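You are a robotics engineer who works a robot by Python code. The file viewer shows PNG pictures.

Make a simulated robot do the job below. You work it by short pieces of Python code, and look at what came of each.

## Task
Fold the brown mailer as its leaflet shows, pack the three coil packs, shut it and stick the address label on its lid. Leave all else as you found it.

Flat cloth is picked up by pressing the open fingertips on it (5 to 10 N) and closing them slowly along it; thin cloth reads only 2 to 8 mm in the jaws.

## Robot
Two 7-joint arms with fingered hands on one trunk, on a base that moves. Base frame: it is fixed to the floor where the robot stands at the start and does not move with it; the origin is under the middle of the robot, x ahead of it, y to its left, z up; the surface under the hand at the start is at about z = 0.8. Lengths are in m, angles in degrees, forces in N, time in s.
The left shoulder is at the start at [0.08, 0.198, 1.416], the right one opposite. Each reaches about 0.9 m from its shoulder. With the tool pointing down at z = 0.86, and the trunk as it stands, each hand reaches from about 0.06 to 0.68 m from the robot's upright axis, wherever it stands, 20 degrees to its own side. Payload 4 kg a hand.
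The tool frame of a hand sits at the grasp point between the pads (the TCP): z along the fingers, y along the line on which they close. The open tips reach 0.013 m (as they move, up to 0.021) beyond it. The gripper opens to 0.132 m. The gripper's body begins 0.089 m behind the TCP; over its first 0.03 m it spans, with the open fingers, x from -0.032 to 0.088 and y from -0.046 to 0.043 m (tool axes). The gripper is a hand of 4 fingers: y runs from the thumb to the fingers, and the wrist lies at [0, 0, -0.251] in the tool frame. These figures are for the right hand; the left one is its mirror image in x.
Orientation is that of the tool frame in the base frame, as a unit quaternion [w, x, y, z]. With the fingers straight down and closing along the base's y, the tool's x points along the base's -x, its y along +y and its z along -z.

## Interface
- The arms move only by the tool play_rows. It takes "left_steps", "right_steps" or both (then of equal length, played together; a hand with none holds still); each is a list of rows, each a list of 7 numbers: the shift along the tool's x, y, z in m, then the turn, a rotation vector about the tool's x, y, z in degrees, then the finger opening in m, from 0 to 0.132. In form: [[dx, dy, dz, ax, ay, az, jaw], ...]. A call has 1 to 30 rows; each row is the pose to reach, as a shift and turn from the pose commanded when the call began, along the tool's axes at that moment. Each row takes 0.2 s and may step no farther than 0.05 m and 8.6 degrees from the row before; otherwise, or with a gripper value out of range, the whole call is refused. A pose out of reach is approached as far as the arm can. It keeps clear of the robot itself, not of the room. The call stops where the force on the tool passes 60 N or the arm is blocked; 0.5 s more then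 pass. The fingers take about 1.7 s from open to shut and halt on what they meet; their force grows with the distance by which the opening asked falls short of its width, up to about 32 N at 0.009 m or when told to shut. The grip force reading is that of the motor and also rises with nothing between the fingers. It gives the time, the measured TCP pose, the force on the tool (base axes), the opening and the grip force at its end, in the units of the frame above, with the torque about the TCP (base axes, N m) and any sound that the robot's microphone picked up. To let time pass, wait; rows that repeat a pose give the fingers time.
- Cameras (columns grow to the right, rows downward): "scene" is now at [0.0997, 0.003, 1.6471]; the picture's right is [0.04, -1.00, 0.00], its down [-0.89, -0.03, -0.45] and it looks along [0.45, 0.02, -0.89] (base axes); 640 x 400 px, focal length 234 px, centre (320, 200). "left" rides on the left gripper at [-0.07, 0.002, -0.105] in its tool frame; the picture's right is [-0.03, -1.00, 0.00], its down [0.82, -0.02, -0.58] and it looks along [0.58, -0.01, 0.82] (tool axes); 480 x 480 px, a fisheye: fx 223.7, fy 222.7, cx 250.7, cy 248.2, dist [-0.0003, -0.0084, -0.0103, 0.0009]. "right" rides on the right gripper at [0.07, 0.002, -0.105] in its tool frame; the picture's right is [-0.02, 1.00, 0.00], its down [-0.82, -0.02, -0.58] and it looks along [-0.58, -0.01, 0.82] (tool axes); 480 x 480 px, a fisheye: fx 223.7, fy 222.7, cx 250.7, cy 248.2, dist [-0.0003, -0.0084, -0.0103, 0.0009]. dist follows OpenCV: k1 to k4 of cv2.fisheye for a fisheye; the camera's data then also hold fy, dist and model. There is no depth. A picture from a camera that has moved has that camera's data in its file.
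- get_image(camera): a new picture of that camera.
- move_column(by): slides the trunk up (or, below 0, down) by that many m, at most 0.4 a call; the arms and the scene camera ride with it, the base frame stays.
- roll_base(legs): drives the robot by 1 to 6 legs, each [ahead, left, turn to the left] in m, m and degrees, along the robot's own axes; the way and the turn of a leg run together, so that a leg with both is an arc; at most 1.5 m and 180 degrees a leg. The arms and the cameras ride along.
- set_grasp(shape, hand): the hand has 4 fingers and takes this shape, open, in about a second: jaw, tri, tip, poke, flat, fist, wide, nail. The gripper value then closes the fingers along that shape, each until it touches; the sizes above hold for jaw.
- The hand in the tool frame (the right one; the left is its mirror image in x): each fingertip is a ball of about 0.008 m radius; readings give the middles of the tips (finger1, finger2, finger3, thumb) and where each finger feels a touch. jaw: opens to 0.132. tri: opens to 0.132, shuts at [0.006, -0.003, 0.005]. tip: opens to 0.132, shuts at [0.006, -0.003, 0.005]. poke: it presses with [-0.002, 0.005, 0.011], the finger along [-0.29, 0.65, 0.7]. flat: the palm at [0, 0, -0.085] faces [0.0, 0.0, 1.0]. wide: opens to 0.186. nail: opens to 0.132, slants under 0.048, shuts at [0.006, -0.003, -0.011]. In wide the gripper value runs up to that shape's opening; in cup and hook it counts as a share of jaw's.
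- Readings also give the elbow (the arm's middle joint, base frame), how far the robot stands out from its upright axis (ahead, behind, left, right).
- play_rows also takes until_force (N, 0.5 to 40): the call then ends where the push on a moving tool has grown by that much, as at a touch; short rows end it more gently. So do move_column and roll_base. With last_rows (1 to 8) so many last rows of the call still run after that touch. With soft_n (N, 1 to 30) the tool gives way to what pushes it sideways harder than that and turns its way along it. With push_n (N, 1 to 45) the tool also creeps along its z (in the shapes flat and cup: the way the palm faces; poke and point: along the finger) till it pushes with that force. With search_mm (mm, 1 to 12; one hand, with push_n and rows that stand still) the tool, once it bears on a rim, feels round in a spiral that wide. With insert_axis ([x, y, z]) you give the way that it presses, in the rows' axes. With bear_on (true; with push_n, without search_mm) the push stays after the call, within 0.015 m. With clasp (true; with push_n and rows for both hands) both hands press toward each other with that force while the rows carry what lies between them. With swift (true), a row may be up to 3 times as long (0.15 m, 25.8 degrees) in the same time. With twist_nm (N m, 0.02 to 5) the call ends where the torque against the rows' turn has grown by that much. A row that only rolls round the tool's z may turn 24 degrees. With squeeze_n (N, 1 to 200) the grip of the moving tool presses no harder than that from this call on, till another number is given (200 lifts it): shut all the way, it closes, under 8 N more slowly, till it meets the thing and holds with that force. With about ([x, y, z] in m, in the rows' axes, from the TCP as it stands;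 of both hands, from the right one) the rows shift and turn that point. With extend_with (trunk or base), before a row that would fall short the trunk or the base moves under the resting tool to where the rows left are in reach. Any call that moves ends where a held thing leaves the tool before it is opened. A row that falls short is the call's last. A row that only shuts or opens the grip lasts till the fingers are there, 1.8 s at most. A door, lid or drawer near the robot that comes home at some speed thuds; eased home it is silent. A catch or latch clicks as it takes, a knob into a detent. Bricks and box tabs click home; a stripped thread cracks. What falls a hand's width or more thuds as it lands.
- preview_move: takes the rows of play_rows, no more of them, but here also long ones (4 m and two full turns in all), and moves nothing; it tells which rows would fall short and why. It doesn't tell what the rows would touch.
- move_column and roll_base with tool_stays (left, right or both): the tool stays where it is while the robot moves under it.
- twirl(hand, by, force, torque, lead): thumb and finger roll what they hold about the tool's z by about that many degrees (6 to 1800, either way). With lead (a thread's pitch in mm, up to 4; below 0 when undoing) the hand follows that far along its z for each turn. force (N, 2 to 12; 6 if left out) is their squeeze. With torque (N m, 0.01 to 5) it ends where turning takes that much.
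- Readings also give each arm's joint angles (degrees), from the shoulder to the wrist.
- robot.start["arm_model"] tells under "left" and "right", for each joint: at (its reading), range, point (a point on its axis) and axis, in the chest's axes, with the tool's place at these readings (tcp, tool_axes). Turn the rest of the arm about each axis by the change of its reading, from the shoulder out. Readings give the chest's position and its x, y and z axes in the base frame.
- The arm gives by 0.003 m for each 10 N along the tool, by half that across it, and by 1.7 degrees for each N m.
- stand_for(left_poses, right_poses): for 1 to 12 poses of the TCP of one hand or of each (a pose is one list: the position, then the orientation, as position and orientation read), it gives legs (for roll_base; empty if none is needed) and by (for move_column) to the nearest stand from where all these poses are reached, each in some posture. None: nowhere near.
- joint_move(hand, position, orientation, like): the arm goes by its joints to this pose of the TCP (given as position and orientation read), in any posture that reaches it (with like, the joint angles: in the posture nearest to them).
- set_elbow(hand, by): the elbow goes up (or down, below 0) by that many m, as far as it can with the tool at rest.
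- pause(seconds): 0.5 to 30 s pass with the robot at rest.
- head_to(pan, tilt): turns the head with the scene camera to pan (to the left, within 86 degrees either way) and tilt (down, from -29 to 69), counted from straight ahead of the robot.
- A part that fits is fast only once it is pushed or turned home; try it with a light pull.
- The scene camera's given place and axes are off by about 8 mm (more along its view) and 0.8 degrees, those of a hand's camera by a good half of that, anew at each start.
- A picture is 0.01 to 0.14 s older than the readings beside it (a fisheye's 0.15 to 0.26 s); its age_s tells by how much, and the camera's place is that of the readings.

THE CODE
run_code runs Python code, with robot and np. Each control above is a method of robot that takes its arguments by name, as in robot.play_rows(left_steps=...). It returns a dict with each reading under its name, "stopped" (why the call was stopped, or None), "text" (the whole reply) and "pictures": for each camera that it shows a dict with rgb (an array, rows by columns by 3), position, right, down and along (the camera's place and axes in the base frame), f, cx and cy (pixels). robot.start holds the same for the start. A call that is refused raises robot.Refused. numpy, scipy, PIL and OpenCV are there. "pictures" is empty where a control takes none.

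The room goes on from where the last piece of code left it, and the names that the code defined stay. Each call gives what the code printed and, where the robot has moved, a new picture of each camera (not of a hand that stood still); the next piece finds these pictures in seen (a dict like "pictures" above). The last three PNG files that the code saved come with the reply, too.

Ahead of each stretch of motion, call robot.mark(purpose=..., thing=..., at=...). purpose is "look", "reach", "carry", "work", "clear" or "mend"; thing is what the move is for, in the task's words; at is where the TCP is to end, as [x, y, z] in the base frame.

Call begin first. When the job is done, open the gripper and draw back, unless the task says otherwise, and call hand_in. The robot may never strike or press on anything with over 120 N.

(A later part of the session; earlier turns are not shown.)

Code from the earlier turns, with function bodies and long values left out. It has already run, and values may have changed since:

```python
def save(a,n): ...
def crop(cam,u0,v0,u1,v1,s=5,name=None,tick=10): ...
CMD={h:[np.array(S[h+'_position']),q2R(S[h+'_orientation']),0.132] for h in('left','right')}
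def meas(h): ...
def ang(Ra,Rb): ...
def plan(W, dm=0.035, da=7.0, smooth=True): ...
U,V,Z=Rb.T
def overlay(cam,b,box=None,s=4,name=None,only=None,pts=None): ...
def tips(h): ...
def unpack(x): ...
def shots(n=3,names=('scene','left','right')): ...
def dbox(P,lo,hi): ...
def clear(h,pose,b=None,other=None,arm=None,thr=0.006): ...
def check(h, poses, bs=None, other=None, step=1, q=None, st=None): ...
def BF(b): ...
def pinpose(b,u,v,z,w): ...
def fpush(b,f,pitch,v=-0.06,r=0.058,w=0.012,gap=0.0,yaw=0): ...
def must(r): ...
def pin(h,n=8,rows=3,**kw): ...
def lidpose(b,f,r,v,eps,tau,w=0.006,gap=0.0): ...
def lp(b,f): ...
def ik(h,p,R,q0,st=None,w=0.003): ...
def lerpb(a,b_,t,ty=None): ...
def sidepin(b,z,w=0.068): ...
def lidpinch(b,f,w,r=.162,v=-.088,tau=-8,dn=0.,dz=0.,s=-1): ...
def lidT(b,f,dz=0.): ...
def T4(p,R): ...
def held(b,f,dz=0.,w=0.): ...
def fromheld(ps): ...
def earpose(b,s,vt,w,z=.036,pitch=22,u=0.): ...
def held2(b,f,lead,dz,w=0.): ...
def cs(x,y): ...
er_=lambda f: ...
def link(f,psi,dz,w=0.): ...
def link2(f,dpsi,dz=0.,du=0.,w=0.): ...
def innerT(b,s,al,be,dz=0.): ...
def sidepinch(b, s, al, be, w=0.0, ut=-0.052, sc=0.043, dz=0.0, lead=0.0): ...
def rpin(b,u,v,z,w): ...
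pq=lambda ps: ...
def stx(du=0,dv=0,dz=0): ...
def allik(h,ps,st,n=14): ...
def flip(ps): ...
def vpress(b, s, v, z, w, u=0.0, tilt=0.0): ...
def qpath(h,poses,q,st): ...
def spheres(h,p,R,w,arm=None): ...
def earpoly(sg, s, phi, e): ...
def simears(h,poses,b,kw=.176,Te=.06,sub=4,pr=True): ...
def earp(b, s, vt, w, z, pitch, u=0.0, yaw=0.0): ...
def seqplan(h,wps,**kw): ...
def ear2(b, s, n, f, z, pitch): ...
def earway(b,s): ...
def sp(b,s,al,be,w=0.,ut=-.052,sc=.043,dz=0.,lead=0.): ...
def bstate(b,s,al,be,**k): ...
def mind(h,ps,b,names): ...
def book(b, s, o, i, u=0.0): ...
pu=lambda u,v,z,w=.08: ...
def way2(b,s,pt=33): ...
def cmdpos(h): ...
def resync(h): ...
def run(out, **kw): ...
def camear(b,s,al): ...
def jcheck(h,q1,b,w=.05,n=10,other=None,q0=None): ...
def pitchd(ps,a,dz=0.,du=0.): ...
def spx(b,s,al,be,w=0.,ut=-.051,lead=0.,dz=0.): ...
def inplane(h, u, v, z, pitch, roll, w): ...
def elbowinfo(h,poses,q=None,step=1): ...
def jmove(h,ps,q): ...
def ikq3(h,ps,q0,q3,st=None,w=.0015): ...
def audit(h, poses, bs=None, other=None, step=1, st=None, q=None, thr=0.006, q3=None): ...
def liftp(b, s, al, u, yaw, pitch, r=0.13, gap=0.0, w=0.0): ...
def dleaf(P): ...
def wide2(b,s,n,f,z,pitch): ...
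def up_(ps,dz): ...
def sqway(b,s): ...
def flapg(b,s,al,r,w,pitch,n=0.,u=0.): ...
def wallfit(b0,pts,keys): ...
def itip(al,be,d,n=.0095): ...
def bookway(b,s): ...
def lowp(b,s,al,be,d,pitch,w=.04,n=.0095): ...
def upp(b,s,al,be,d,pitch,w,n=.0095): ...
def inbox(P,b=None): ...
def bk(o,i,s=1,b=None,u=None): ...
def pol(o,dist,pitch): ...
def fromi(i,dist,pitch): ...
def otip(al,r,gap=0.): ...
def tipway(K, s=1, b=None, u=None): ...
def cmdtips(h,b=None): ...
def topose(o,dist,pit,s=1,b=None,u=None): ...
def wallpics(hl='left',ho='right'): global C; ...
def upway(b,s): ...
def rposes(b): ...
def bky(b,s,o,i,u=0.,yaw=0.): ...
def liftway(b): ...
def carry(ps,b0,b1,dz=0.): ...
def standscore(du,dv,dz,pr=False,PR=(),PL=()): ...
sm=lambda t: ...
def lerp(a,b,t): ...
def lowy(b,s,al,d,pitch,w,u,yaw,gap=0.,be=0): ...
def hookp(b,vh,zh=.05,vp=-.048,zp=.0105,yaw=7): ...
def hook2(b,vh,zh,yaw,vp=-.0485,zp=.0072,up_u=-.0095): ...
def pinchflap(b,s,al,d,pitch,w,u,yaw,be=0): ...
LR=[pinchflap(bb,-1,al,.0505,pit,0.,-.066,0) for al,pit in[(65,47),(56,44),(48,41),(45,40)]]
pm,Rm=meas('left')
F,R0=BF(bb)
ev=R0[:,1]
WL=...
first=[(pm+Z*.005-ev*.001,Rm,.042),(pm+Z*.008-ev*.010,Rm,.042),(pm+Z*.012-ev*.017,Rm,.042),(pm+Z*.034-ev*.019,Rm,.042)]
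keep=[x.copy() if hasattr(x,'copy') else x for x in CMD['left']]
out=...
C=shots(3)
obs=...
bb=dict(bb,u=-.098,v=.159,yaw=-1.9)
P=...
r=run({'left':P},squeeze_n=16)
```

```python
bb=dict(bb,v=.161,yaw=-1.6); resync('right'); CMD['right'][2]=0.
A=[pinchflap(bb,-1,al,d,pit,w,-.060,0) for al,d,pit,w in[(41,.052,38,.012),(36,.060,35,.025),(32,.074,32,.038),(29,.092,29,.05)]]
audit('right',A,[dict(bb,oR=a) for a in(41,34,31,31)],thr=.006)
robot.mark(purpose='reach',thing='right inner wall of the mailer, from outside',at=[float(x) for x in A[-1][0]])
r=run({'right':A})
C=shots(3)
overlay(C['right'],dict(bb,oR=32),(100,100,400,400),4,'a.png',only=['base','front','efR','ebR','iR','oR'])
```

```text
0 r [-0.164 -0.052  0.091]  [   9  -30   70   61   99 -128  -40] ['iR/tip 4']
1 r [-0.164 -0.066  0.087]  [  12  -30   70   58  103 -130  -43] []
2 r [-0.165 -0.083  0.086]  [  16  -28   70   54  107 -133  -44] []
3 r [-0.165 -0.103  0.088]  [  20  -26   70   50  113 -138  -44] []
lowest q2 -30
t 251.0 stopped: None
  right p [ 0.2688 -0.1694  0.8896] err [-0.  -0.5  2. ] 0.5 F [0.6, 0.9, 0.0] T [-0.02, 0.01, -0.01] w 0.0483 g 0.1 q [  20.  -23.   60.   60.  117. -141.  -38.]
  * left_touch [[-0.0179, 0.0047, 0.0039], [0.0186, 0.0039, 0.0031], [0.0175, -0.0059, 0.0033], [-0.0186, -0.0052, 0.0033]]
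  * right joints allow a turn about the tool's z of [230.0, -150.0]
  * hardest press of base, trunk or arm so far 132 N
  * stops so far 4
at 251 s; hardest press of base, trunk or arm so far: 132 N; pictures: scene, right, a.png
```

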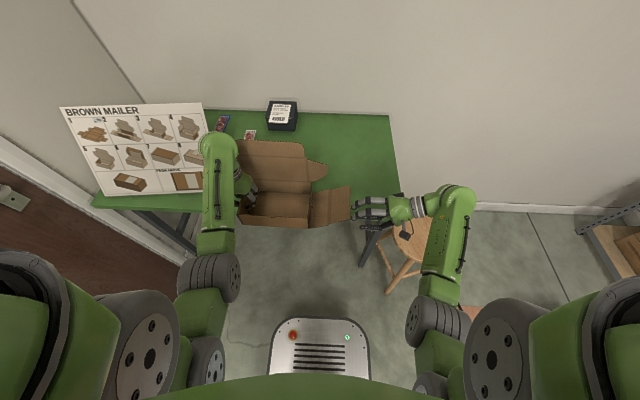

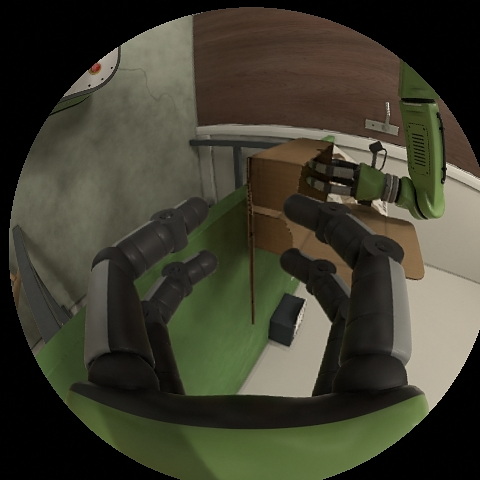

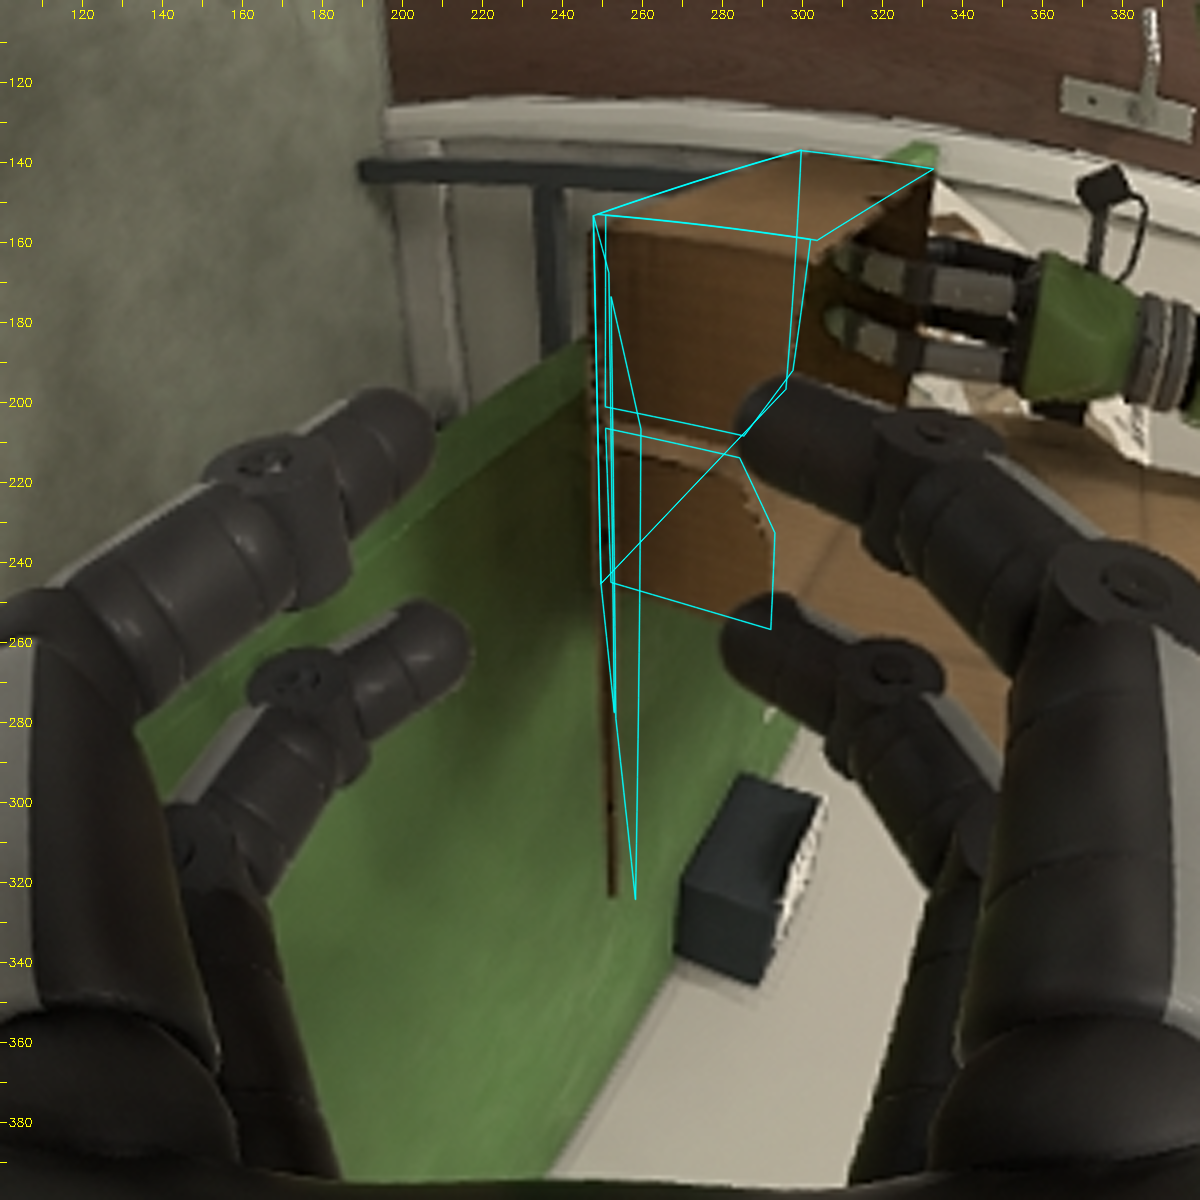

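```python
obs=[('right','base',0,248,157),('right','front',1,304,163),('right','front',2,333,142),('right','base',3,300,137.5),('right','iR',2,252.5,323),('left','oL',1,277,112.5),('left','sL',3,262,359)]
b3=wallfit(dict(bb,oR=30),obs,['u','v','yaw','oR'])
bb=dict(bb,u=b3['u'],yaw=b3['yaw'],oR=30,v=.1612)
def upy(b,s,al,be,d,gap,pit,dist,u):
    i=itip(al,be,d,.0095+gap); return bky(b,s,fromi(i,dist,pit),i,u,0)
LB=[(30,0,.090,.002,27,.070,-.058),(30,0,.078,.017,25,.072,-.057),(30,0,.062,.016,25,.072,-.056),(38,0,.060,.006,25,.072,-.054),(49,0,.059,.003,25,.072,-.046),(60,0,.058,.001,26,.072,-.03),(71,0,.057,0,26,.076,-.014),(82,0,.056,0,27,.080,-.003),(90,4,.055,0,28,.084,0),(91,18,.054,0,29,.084,0),(91,32,.053,0,31,.084,0),(91,46,.052,0,34,.084,0)]
PB=[upy(bb,-1,*a) for a in LB]; bs=[bstate(bb,-1,a[0],a[1]) for a in LB]
for p in PB: print(inbox([p[0]+p[1]@[0,sg*(p[2]/2+.008),.005] for sg in(1,-1)]).round(3).tolist())
audit('right',PB,bs,other=tuple(CMD['left']),thr=.008)
```

```text
[-0.6 -1.3 -0.7 -0.9 -0.2 -0.9 -0.4 -1.1  0.1  3.4  0.5  0.   0.4  1.2] {'u': -0.0971, 'v': 0.1613, 'yaw': -0.5394, 'oR': 29.5066}
[[-0.058, -0.264, 0.077], [-0.058, -0.296, 0.014]]
[[-0.057, -0.261, 0.058], [-0.057, -0.292, -0.007]]
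[[-0.056, -0.247, 0.051], [-0.056, -0.277, -0.015]]
[[-0.054, -0.231, 0.076], [-0.054, -0.261, 0.01]]
[[-0.046, -0.212, 0.098], [-0.046, -0.242, 0.033]]
[[-0.03, -0.189, 0.116], [-0.03, -0.221, 0.051]]
[[-0.014, -0.165, 0.128], [-0.014, -0.198, 0.06]]
[[-0.003, -0.14, 0.135], [-0.003, -0.176, 0.064]]
[[-0.0, -0.117, 0.137], [-0.0, -0.156, 0.063]]
[[-0.0, -0.1, 0.136], [-0.0, -0.141, 0.062]]
[[-0.0, -0.087, 0.131], [-0.0, -0.131, 0.059]]
[[0.0, -0.076, 0.123], [-0.0, -0.123, 0.054]]
0 r [-0.158 -0.123  0.048]  [  23  -20   70   32  109 -134  -57] []
1 r [-0.157 -0.119  0.027]  [  23  -17   70   23  106 -130  -66] []
2 r [-0.156 -0.105  0.02 ]  [  21  -17   70   22  105 -126  -68] ['table/prox 8', 'iR/dist 6']
3 r [-0.153 -0.089  0.045]  [  18  -21   70   32  107 -127  -61] ['table/dist 8', 'iR/dist -1']
4 r [-0.145 -0.07   0.068]  [  15  -22   70   37  108 -127  -56] ['iR/dist -0']
5 r [-0.129 -0.048  0.086]  [  12  -20   70   39  106 -123  -53] ['iR/dist -1']
6 r [-0.113 -0.025  0.096]  [   8  -17   70   37  104 -119  -53] ['iR/tip 0']
7 r [-0.102 -0.001  0.101]  [   4  -15   70   36  101 -115  -53] ['iR/tip 0']
8 r [-0.098  0.02   0.102]  [   1  -15   70   37   98 -111  -52] ['iR/tip -0']
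9 r [-0.098  0.036  0.101]  [  -1  -15   70   37   96 -109  -52] ['iR/tip -0']
10 r [-0.098  0.048  0.097]  [  -4  -14   70   38   93 -106  -51] ['iR/tip -0']
11 r [-0.098  0.058  0.091]  [  -6  -14   70   38   89 -105  -50] ['efR/tip 2', 'ebR/tip 2', 'oR/tip 3', 'iR/tip -0']
lowest q2 -22
at 251 s; hardest press of base, trunk or arm so far: 132 N; pictures: none, as the robot has not moved
```

```python
P=[lerp(tuple(CMD['right']),PB[0],.5)]+PB[:9]
P=[(p,R,.056 if i<7 else w) for i,(p,R,w) in enumerate(P)]
print([round(p[2],3) for p in P])
robot.mark(purpose='work',thing='right side wall of the mailer',at=[float(x) for x in P[-1][0]])
r=run({'right':P},squeeze_n=14)
print(inbox(tips('left')).round(4),inbox(tips('right')).round(4))
C=shots(3); b2=bstate(bb,-1,90,4)
overlay(C['right'],b2,(60,60,440,420),3,'a.png',only=['base','front','efR','ebR','iR','oR'])
overlay(C['left'],b2,(0,100,200,340),4,'b.png',only=['base','front','efR','ebR','iR','oR'])
```

```text
[0.056, 0.056, 0.056, 0.056, 0.056, 0.056, 0.056, 0.06, 0.064, 0.068]
t 254.2 stopped: None
  right p [ 0.305  -0.0345  0.9033] err [-0.2 -1.1  1. ] 0.3 F [-0.1, -1.1, 0.5] T [0.04, -0.01, -0.06] w 0.0684 g 0.1 q [   1.   -9.   51.   57.  101. -116.  -43.]
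  * left_touch [[-0.0192, 0.0036, 0.0037], [0.0177, 0.0035, 0.0026], [0.019, -0.007, 0.0047], [-0.0184, -0.0055, 0.0032]]
  * right_touch [None, [-0.014, 0.0455, 0.0145], None, None]
  * right joints allow a turn about the tool's z of [240.0, -140.0]
  * hardest press of base, trunk or arm so far 132 N
  * stops so far 4
[[-0.0176  0.0993  0.0363]
 [ 0.0182  0.0994  0.0363]
 [ 0.0188  0.1186  0.035 ]
 [-0.018   0.1188  0.0368]] [[-0.0178 -0.1199  0.1373]
 [ 0.0174 -0.1172  0.1391]
 [ 0.0168 -0.1567  0.0635]
 [-0.0177 -0.1572  0.0636]]
at 254 s; hardest press of base, trunk or arm so far: 132 N; pictures: scene, right, a.png, b.png
```

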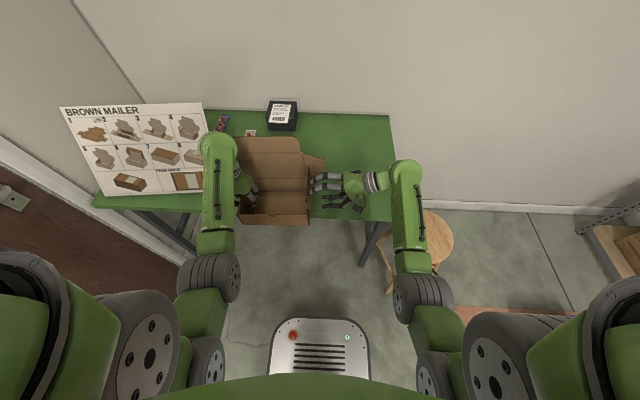

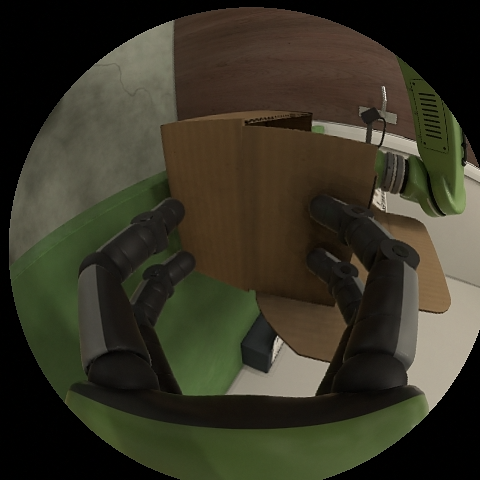

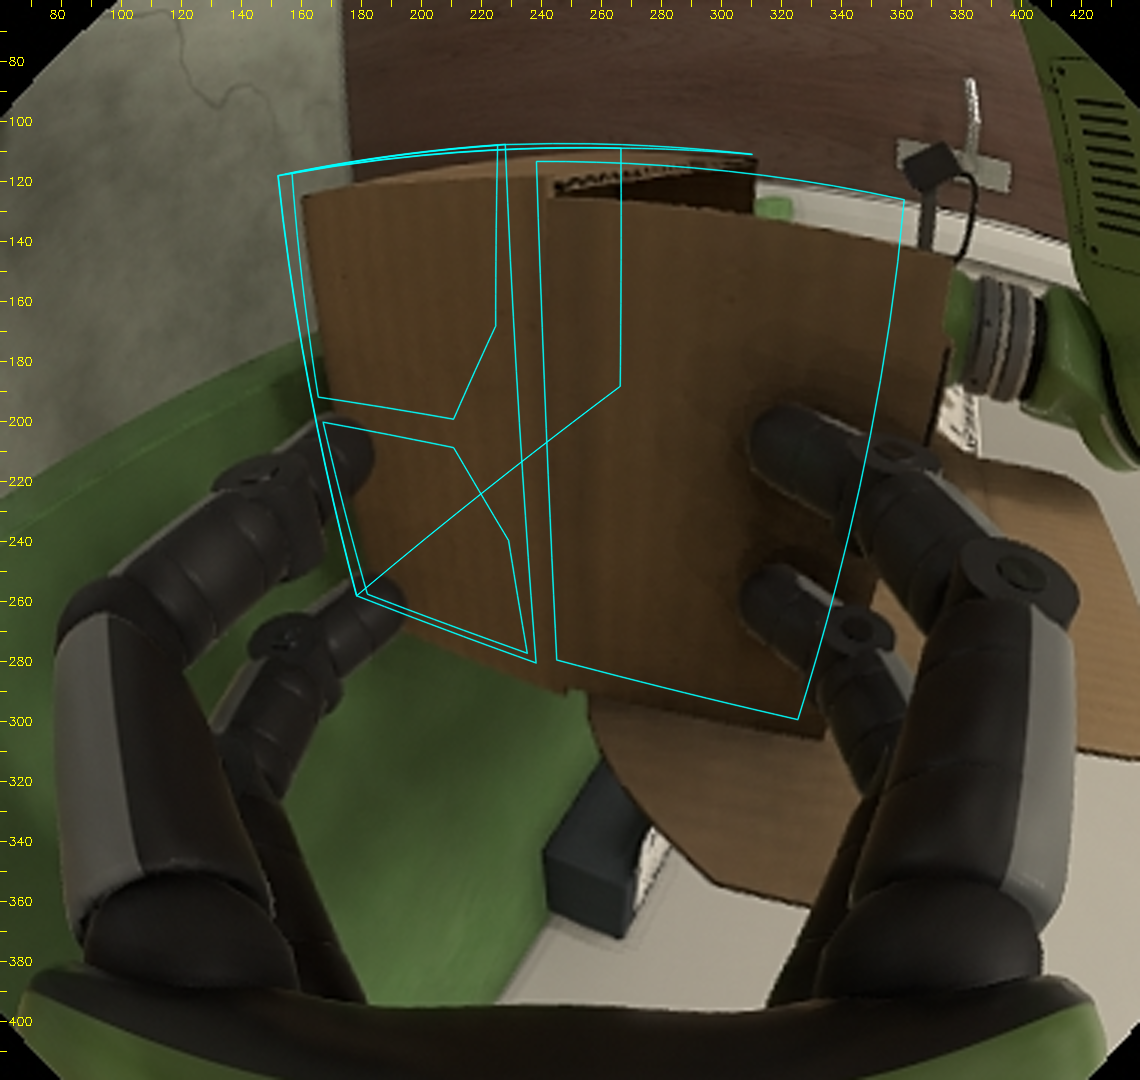

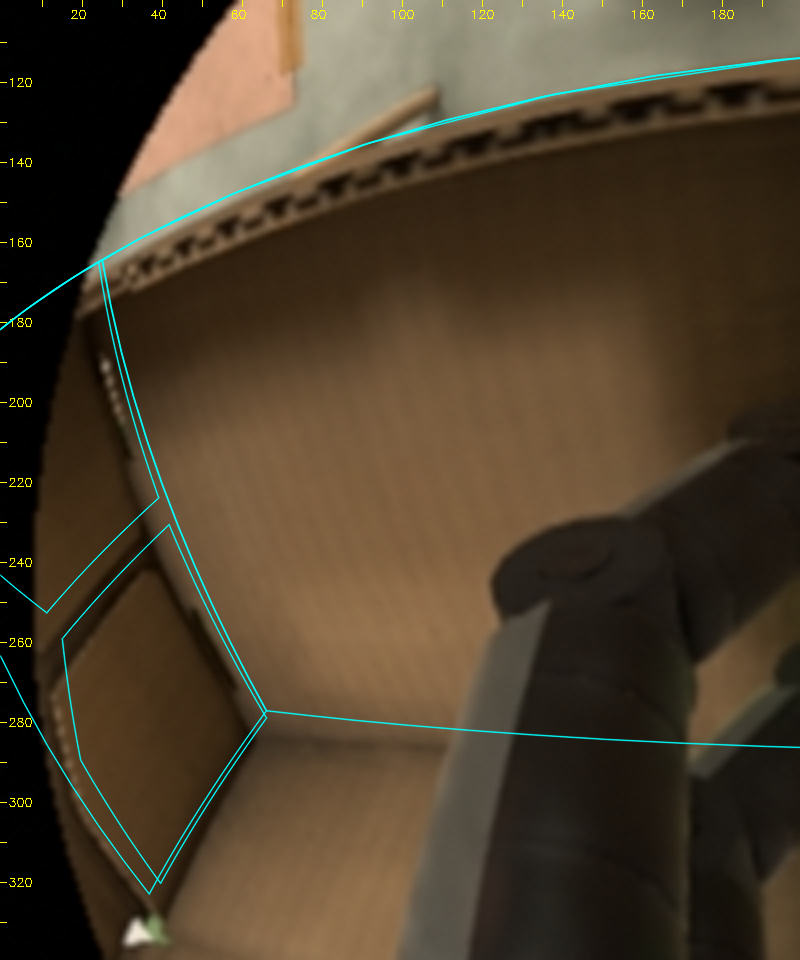

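```python
obs=[('right','base',0,160.5,126),('right','oR',1,241,119),('right','oR',2,248,290),('right','iR',1,377,146),('right','iR',2,334,306),('right','iR',0,249,125.5)]
b3=wallfit(bstate(bb,-1,90,4),obs,['u','v','z','yaw','oR','sR'])
b4=wallfit(bstate(bb,-1,90,4),[('left','base',1,62,283),('left','ebR',4,39,330),('left','ebR',1,38,242),('left','efR',1,35,231),('left','oL',1,277,112.5)],['u','v','z','yaw'])
overlay(C['right'],b3,(60,60,440,420),3,'a.png',only=['base','front','iR','oR'])
print(inbox(tips('right'),b3).round(4))
```

```text
[ 0.   0.1 -1.6  1.   0.3 -0.4 -0.4 -1.9  0.7  0.9  1.7  0.9] {'u': -0.092, 'v': 0.1628, 'z': 0.0117, 'yaw': 1.0132, 'oR': 87.7117, 'sR': 5.5817}
[ 1.9  2.2 -0.9 -0.1 -0.4 -3.2 -0.3  1.1 -0.1  0.1] {'u': -0.0952, 'v': 0.1614, 'z': 0.0122, 'yaw': 0.3554}
[[-0.0262 -0.1209  0.1373]
 [ 0.0091 -0.1192  0.1391]
 [ 0.0074 -0.1587  0.0635]
 [-0.0271 -0.1582  0.0636]]
at 254 s; hardest press of base, trunk or arm so far: 132 N; pictures: a.png
```

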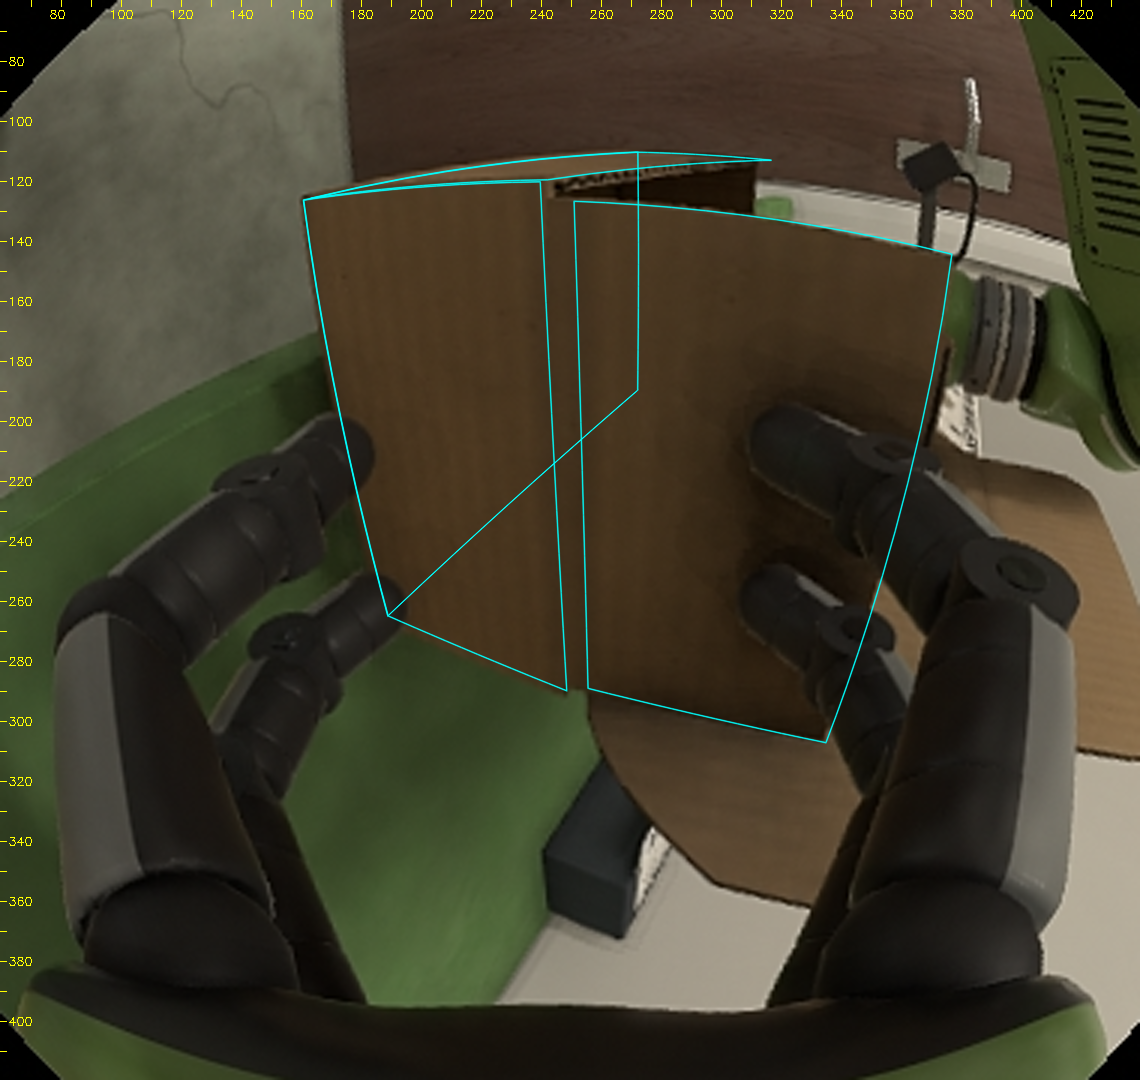

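```python
bb=dict(bb,u=-.0935,v=.162,yaw=.8,z=.002,oR=90)
K=[(10,.047,(.150,.059)),(22,.045,(.140,.056)),(35,.044,(.130,.054)),(48,.0435,(.1225,.052)),(61,.0435,(.121,.052)),(74,.0435,(.121,.052)),(86,.044,(.121,.052)),(98,.045,(.121,.051)),(109,.046,(.121,.050)),(120,.046,(.121,.049))]
P=[book(bb,-1,o,itip(90,be,d),-.002) for be,d,o in K]
prev=CMD['right']
for ps in P: print(round(np.linalg.norm(ps[0]-prev[0]),3),round(ang(ps[1],prev[1]),1),round(ps[2],4)); prev=ps
audit('right',P,[bstate(bb,-1,90,k[0]) for k in K],other=tuple(CMD['left']),step=3,thr=.001)
```

```text
0.01 1.4 0.064
0.01 0.1 0.0642
0.011 0.8 0.0625
0.009 2.5 0.0603
0.006 7.3 0.0583
0.005 8.3 0.0563
0.005 8.0 0.0541
0.006 7.7 0.0522
0.005 7.2 0.0498
0.005 6.8 0.0458
0 r [-0.094  0.027  0.097]  [   0  -12   70   32   97 -110  -55] ['iR/tip -0']
1 r [-0.094  0.037  0.094]  [  -1  -12   70   31   97 -108  -56] ['iR/tip -0']
2 r [-0.094  0.047  0.091]  [  -3  -12   70   31   95 -106  -56] ['iR/tip -0']
3 r [-0.094  0.055  0.087]  [  -5  -12   70   32   92 -105  -55] ['iR/tip -0']
4 r [-0.094  0.06   0.084]  [  -8  -12   70   36   84 -106  -49] ['efR/tip 1', 'ebR/tip 1', 'oR/tip -0', 'iR/tip -0']
5 r [-0.094  0.064  0.08 ]  [ -11  -11   70   39   77 -108  -42] ['efR/tip 1', 'ebR/tip 1', 'oR/tip -0', 'iR/tip -0']
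6 r [-0.094  0.067  0.076]  [ -15   -9   70   40   69 -111  -36] ['efR/tip 1', 'ebR/tip 1', 'oR/tip -0', 'iR/tip 0']
7 r [-0.094  0.069  0.071]  [ -19   -6   70   38   63 -113  -31] ['efR/tip 1', 'ebR/tip 1', 'oR/tip -0', 'iR/tip -0']
8 r [-0.094  0.07   0.066]  [ -22   -3   70   35   57 -115  -27] ['efR/tip 1', 'ebR/tip 1', 'oR/tip -0', 'iR/tip -0']
9 r [-0.094  0.07   0.061]  [ -26    0   70   31   51 -117  -24] ['efR/tip 1', 'ebR/tip 1', 'oR/tip -0', 'iR/tip -0']
lowest q2 -12
at 254 s; hardest press of base, trunk or arm so far: 132 N; pictures: none, as the robot has not moved
```

```python
ws=[.0645,.0645,.0645,.0605,.0605,.0565,.0565,.0525,.049,.0455]
def setw(ps,w,b=None):
    # new opening with the outer tips kept in place
    p,R,w0=ps; T=[p+R@[0,sg*(w0/2+.008),0] for sg in(1,-1)]; k=int(np.argmax(np.abs(inbox(T,b)[:,1]))); sg=(1,-1)[k]
    return (p+R@[0,sg*(w0-w)/2,0],R,w)
P=[setw(ps,w) for ps,w in zip(P,ws)]
robot.mark(purpose='work',thing='right inner wall of the mailer',at=[float(x) for x in P[-1][0]])
r=run({'right':P},until_force=12)
print(inbox(tips('left')).round(4),inbox(tips('right')).round(4))
C=shots(3); b2=bstate(bb,-1,90,120)
overlay(C['right'],b2,(100,60,400,380),3,'a.png',only=['base','front','iR','sR','oR'],pts=tips('right'))
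overlay(C['left'],b2,(0,100,200,380),4,'b.png',only=['base','front','iR'])
```

```text
t 257.6 stopped: None
  right p [0.2998 0.0151 0.8625] err [ 2.1 -0.7  1.6] 0.3 F [0.2, -2.3, 0.7] T [0.07, 0.04, -0.01] w 0.0386 g 2.4 q [ -25.    3.   55.   49.   57. -127.  -17.]
  * left_touch [[-0.018, 0.004, 0.0033], [0.0177, 0.0027, 0.0031], [0.0184, -0.0068, 0.0044], [-0.0192, -0.0053, 0.0023]]
  * right_touch [[0.0182, 0.0228, 0.0126], [-0.0199, 0.0212, 0.0104], [-0.0178, -0.0182, 0.0057], [0.0177, -0.0178, 0.0062]]
  * right joints allow a turn about the tool's z of [200.0, -170.0]
  * hardest press of base, trunk or arm so far 132 N
  * stops so far 4
[[-0.0197  0.0986  0.034 ]
 [ 0.0166  0.0991  0.0338]
 [ 0.0176  0.1183  0.0325]
 [-0.02    0.1188  0.0343]] [[-0.0182 -0.0688  0.0658]
 [ 0.0176 -0.0693  0.0648]
 [ 0.0184 -0.1166  0.0531]
 [-0.0175 -0.118   0.0528]]
at 258 s; hardest press of base, trunk or arm so far: 132 N; pictures: scene, right, a.png, b.png
```

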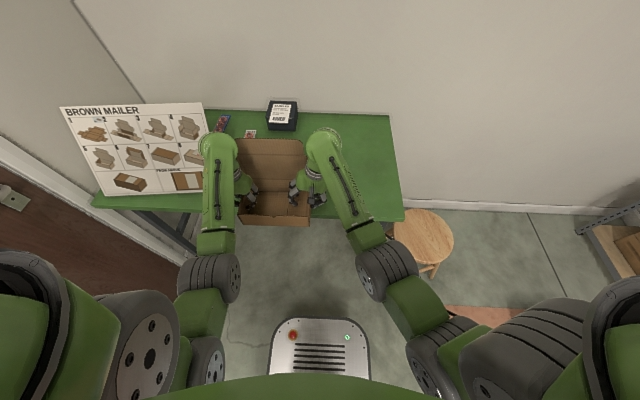

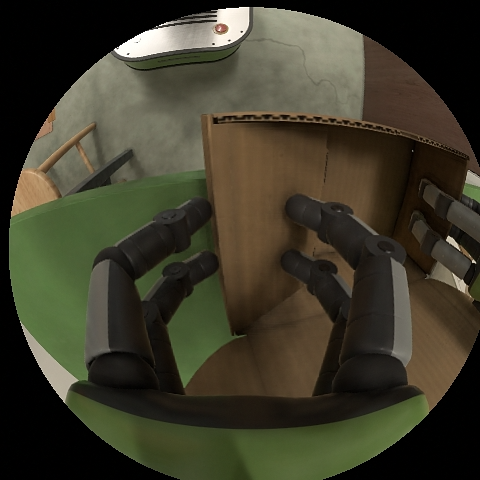

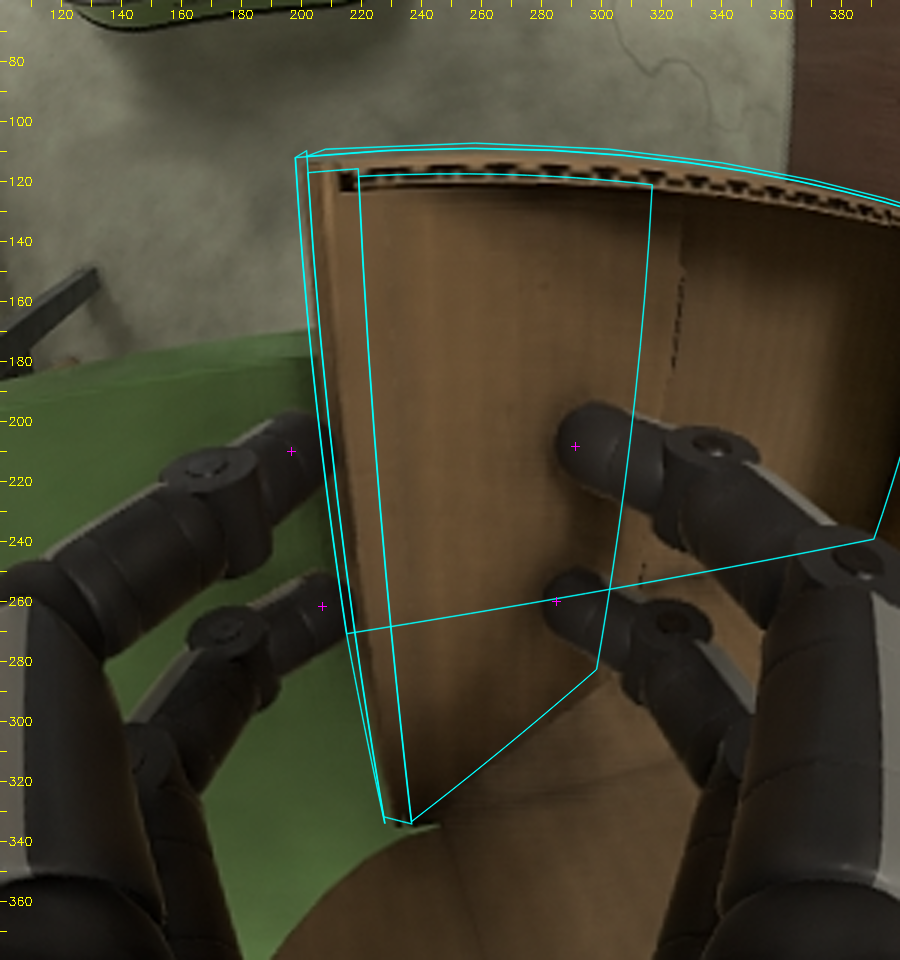

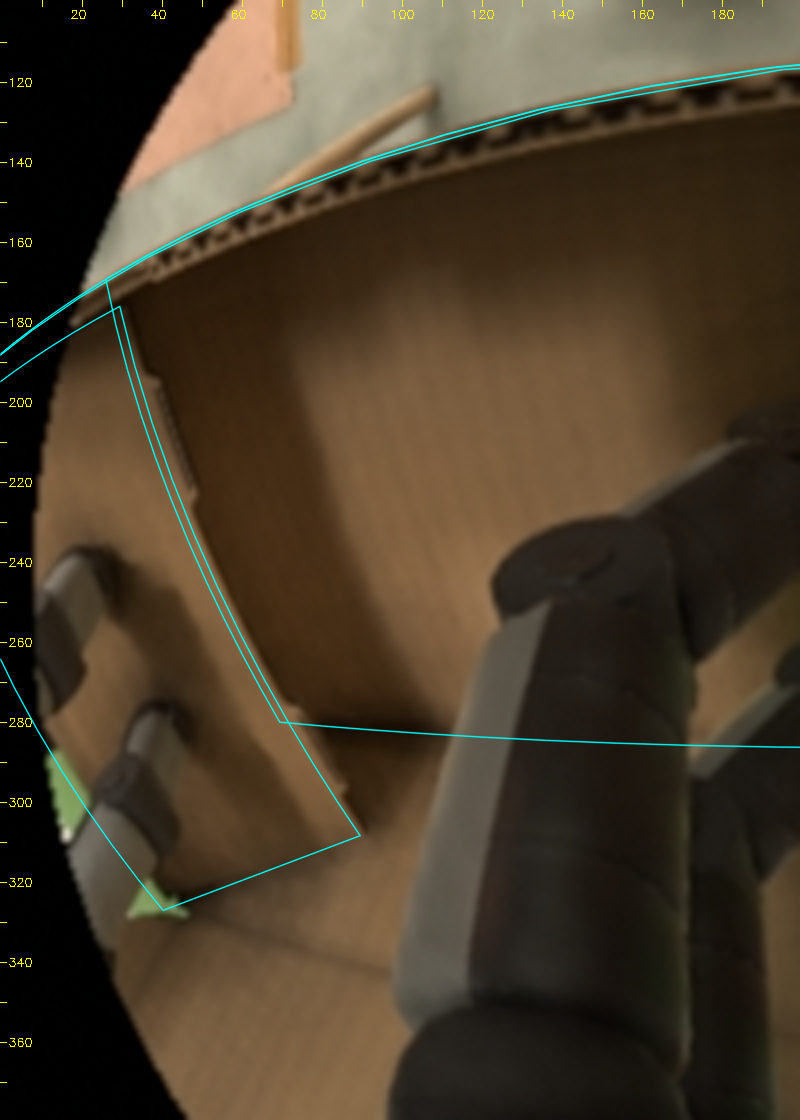

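```python
bb=dict(bb,v=.1635)
K=[(130,.042,.0495),(140,.0415,.047),(149,.041,.045),(157,.0405,.043),(165,.040,.041),(172,.039,.0395),(180,.038,.0385)]
P=[book(bb,-1,(.1208,zo),itip(90,be,d),-.001) for be,d,zo in K]
P+=[(P[-1][0],P[-1][1],.003)]*3
prev=CMD['right']
for ps in P: print(round(np.linalg.norm(ps[0]-prev[0]),3),round(ang(ps[1],prev[1]),1),round(ps[2],4)); prev=ps
audit('right',P[:7:2],None,other=tuple(CMD['left']),thr=.001)
r=run({'right':P},until_force=14,squeeze_n=16)
print(inbox(tips('left')).round(4),inbox(tips('right')).round(4))
C=shots(3); b2=bstate(bb,-1,90,180)
overlay(C['right'],b2,(150,80,350,380),3,'a.png',only=['base','iR','slotR0','slotR1'],pts=tips('right'))
a=crop(C['left'],0,160,120,350,6); a=np.clip(255*(a/255.)**.6,0,255).astype(np.uint8); save(a,'b.png')
```

```text
0.003 4.6 0.0386
0.005 3.9 0.034
0.004 3.4 0.0293
0.004 2.4 0.0247
0.003 1.9 0.0198
0.003 0.5 0.0152
0.003 1.1 0.0099
0.0 0.0 0.003
0.0 0.0 0.003
0.0 0.0 0.003
0 r [-0.093  0.069  0.059]  [ -28    2   70   28   48 -118  -22] []
1 r [-0.093  0.065  0.051]  [ -31    6   70   20   41 -118  -20] []
2 r [-0.093  0.061  0.045]  [ -32    9   70   15   37 -117  -20] []
3 r [-0.093  0.056  0.042]  [ -32    9   70   14   35 -117  -20] []
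lowest q2 2
!! stopped in row 7 (right hand): the held thing left the tool; the commanded pose is now the measured one
t 260.0 stopped: stopped in row 7 (right hand): the held thing left the tool; the commanded pose is now the measured one
  right p [0.2993 0.0072 0.8462] err [-1.1 -0.1 -0.9] 0.0 F [-0.2, -0.3, 0.1] T [-0.02, -0.02, 0.01] w 0.0254 g 7.6 q [ -32.   11.   52.   40.   46. -132.  -11.]
  * left_touch [[-0.0197, 0.0031, 0.0028], [0.0184, 0.0025, 0.0031], [0.0193, -0.007, 0.0032], [-0.019, -0.0049, 0.0029]]
  * right_touch [[0.0176, 0.0119, 0.0061], [-0.0178, 0.0117, 0.0059], [-0.018, -0.0106, 0.0034], [0.0183, -0.0103, 0.0033]]
  * right joints allow a turn about the tool's z of [190.0, -170.0]
  * hardest press of base, trunk or arm so far 132 N
  * stops so far 4
  * stopped in row 7 (right hand) the held thing left the tool; the commanded pose is now the measured one
[[-0.0198  0.0957  0.0363]
 [ 0.0165  0.0962  0.0361]
 [ 0.0175  0.1154  0.0348]
 [-0.0201  0.1159  0.0367]] [[-0.0208 -0.0844  0.0421]
 [ 0.015  -0.0846  0.0408]
 [ 0.0154 -0.1199  0.0432]
 [-0.0205 -0.1202  0.0434]]
at 260 s; hardest press of base, trunk or arm so far: 132 N; pictures: scene, right, a.png, b.png
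```

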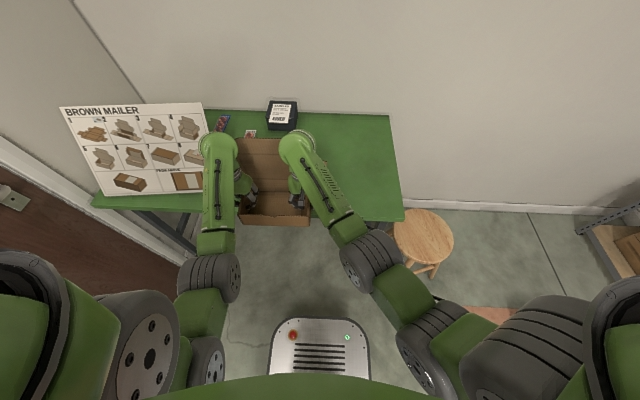

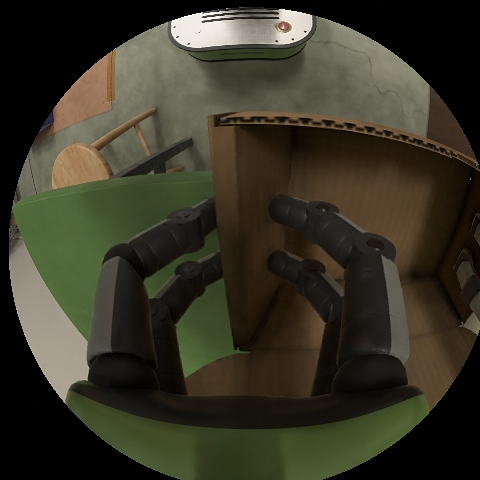

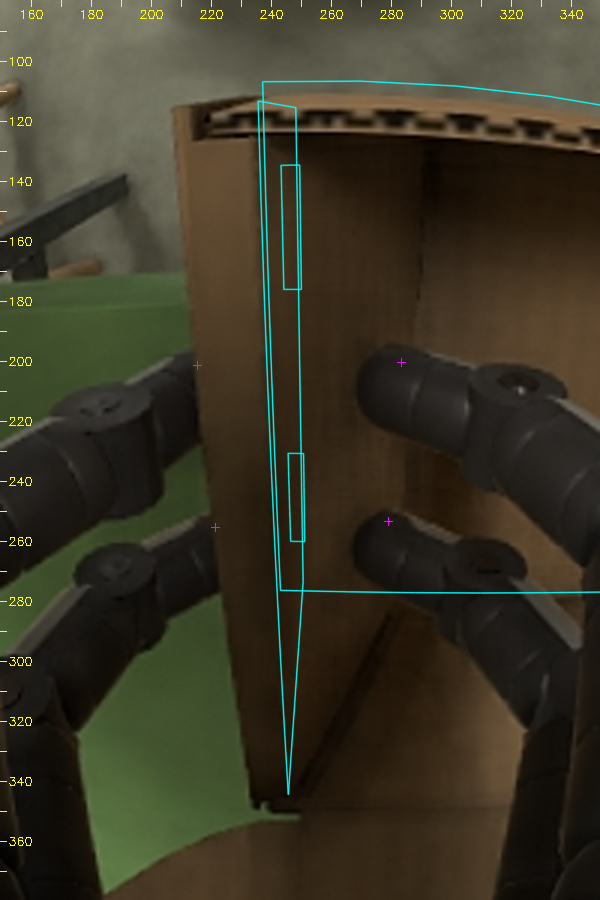

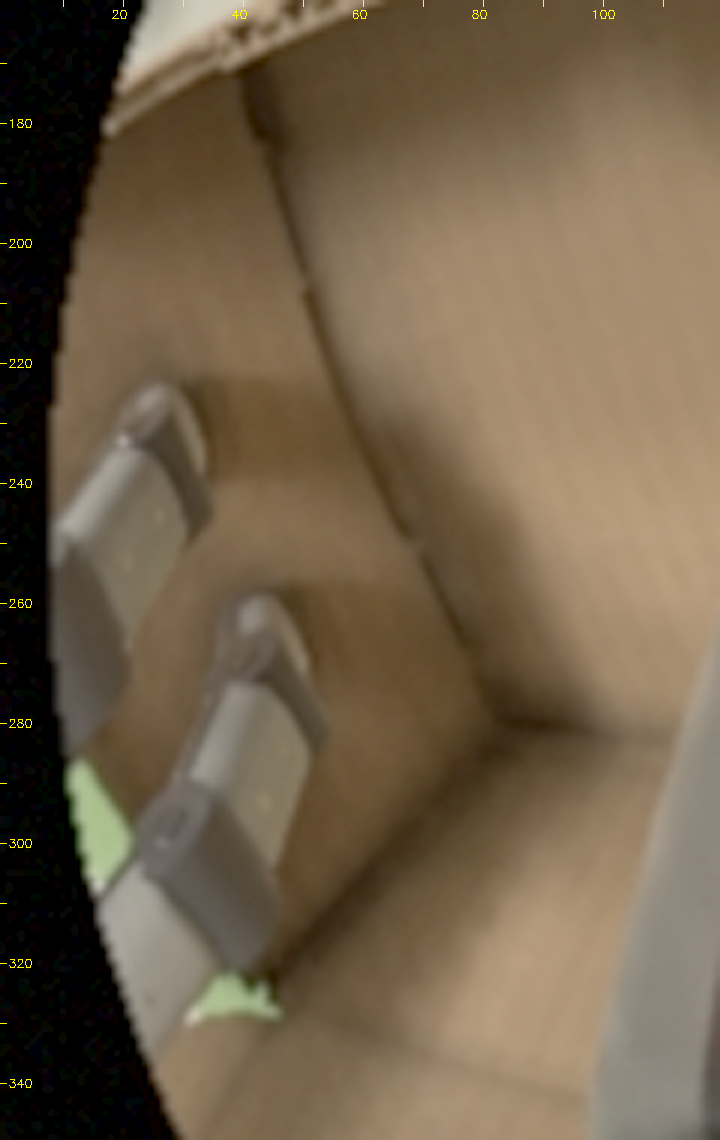

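```python
resync('right')
P=[book(bb,-1,(.1208,.0425),(.091,.041),-.001),book(bb,-1,(.1208,.042),(.0965,.0415),-.001)]
P+=[(book(bb,-1,(.1208,.0415),(.0975,.042),-.001)[0],book(bb,-1,(.1208,.0415),(.0975,.042),-.001)[1],.003)]*3
r=run({'right':P},squeeze_n=17)
print(inbox(tips('left')).round(4),inbox(tips('right')).round(4))
C=shots(3)
a=crop(C['right'],190,100,330,370,4); a=np.clip(255*(a/255.)**.6,0,255).astype(np.uint8); save(a,'a.png')
a=crop(C['left'],0,160,120,350,6); a=np.clip(255*(a/255.)**.6,0,255).astype(np.uint8); save(a,'b.png')
```

```text
t 261.4 stopped: None
  right p [0.3031 0.0009 0.8478] err [ 0.6 -0.1  1.1] 0.3 F [-0.3, 4.3, 0.5] T [0.02, 0.03, -0.04] w 0.0211 g 16.7 q [ -30.    8.   53.   44.   48. -130.  -14.]
  * left_mean force [0.89, -4.16, -0.12]
  * left_touch [[-0.0191, 0.0046, 0.0032], [0.0179, 0.003, 0.0031], [0.0192, -0.0066, 0.0041], [-0.0179, -0.0055, 0.0024]]
  * right_mean force [-1.38, 4.07, -0.27]
  * right_touch [[0.0182, 0.0125, 0.0056], [-0.0183, 0.012, 0.0048], [-0.0185, -0.0067, 0.0033], [0.0177, -0.007, 0.0026]]
  * right joints allow a turn about the tool's z of [200.0, -170.0]
  * hardest press of base, trunk or arm so far 132 N
  * stops so far 4
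[[-0.0211  0.0961  0.0336]
 [ 0.0154  0.0966  0.0345]
 [ 0.0164  0.1157  0.033 ]
 [-0.0201  0.1159  0.0345]] [[-0.0188 -0.0923  0.044 ]
 [ 0.0178 -0.0924  0.0436]
 [ 0.0184 -0.1224  0.0447]
 [-0.0181 -0.122   0.0448]]
at 261 s; hardest press of base, trunk or arm so far: 132 N; pictures: scene, right, a.png, b.png
```

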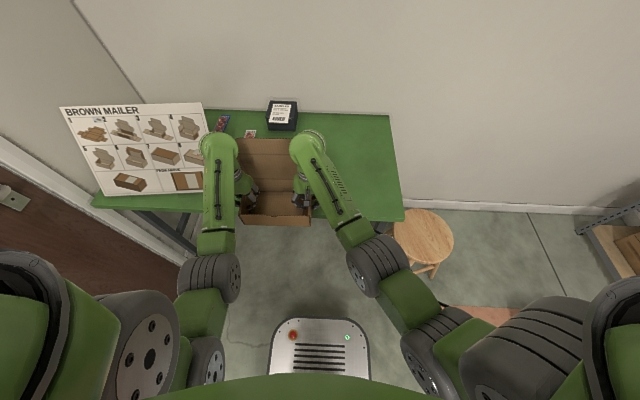

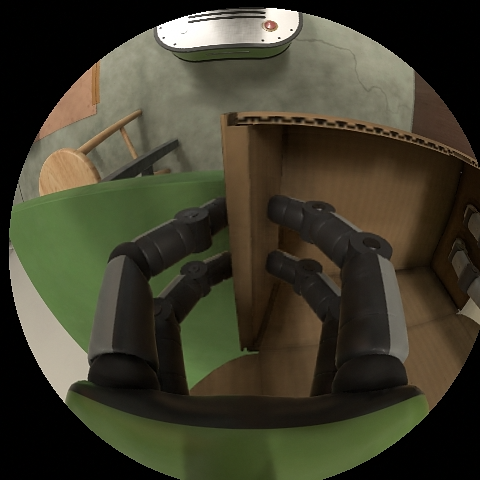

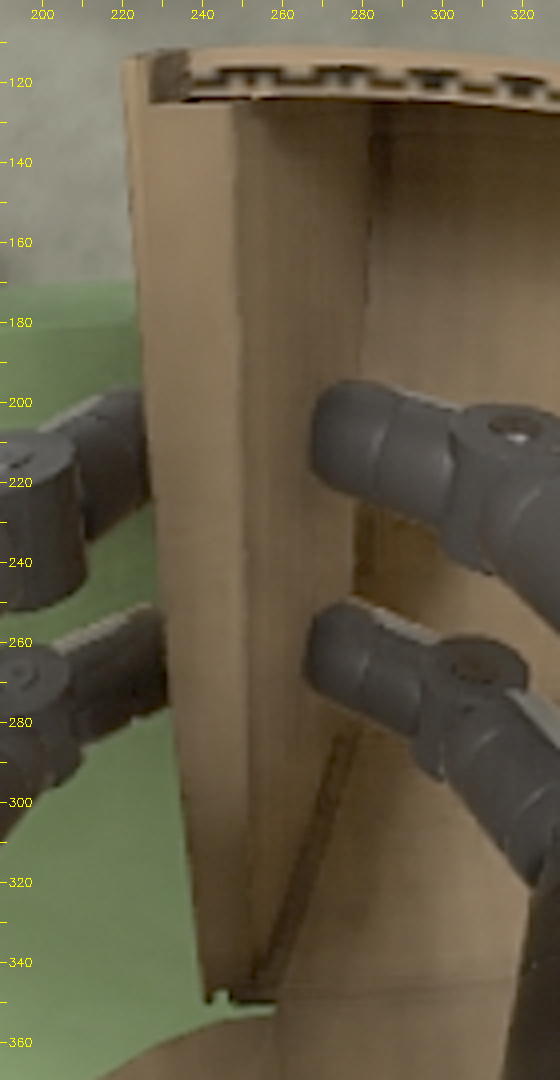

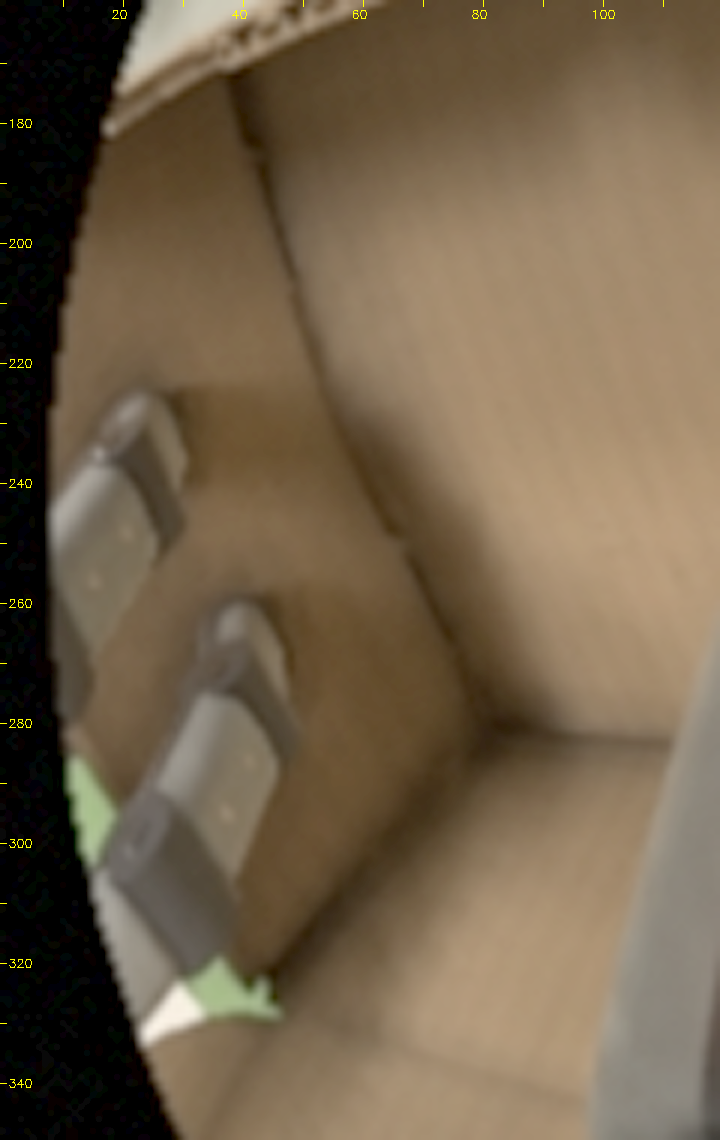

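```python
def wallpose(b,s,v,z,pit,w=.003,u=-.001): return vpress(b,s,v,z,w,u,90-pit)
P=[wallpose(bb,-1,.108,.042,84),wallpose(bb,-1,.1085,.0425,78)]; P+=[P[-1]]*2
r=run({'right':P},squeeze_n=26)
print(inbox(tips('left')).round(4),inbox(tips('right')).round(4))
def wp2():
    global C
    C=shots(3)
    a=crop(C['right'],190,100,330,370,4); a=np.clip(255*(a/255.)**.6,0,255).astype(np.uint8); save(a,'a.png')
    a=crop(C['left'],0,160,120,350,6); a=np.clip(255*(a/255.)**.6,0,255).astype(np.uint8); save(a,'b.png')
wp2()
```

```text
t 262.4 stopped: None
  right p [0.3043 0.0004 0.8475] err [ 1.7 -0.4  0.1] 0.1 F [0.0, -2.4, 0.0] T [-0.15, -0.04, -0.02] w 0.0192 g 26.1 q [ -24.    3.   55.   48.   55. -126.  -20.]
  * left_mean force [-0.64, 1.52, 0.18]
  * left_touch [[-0.0187, 0.0054, 0.0024], [0.0181, 0.0027, 0.0024], [0.019, -0.0068, 0.0038], [-0.0174, -0.0044, 0.0034]]
  * right_mean force [0.55, -2.26, 0.22]
  * right_touch [[0.0176, 0.0057, 0.0003], [-0.0183, 0.0063, 0.0017], [-0.0186, -0.0036, 0.0024], [0.0185, -0.0031, 0.0018]]
  * right joints allow a turn about the tool's z of [200.0, -160.0]
  * hardest press of base, trunk or arm so far 132 N
  * stops so far 4
[[-0.02    0.0967  0.0362]
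 [ 0.016   0.097   0.037 ]
 [ 0.0173  0.1171  0.0342]
 [-0.0191  0.1172  0.0357]] [[-0.0178 -0.0992  0.0486]
 [ 0.0188 -0.0988  0.0478]
 [ 0.0187 -0.1185  0.0453]
 [-0.0167 -0.1191  0.0443]]
at 262 s; hardest press of base, trunk or arm so far: 132 N; pictures: scene, right, a.png, b.png
```

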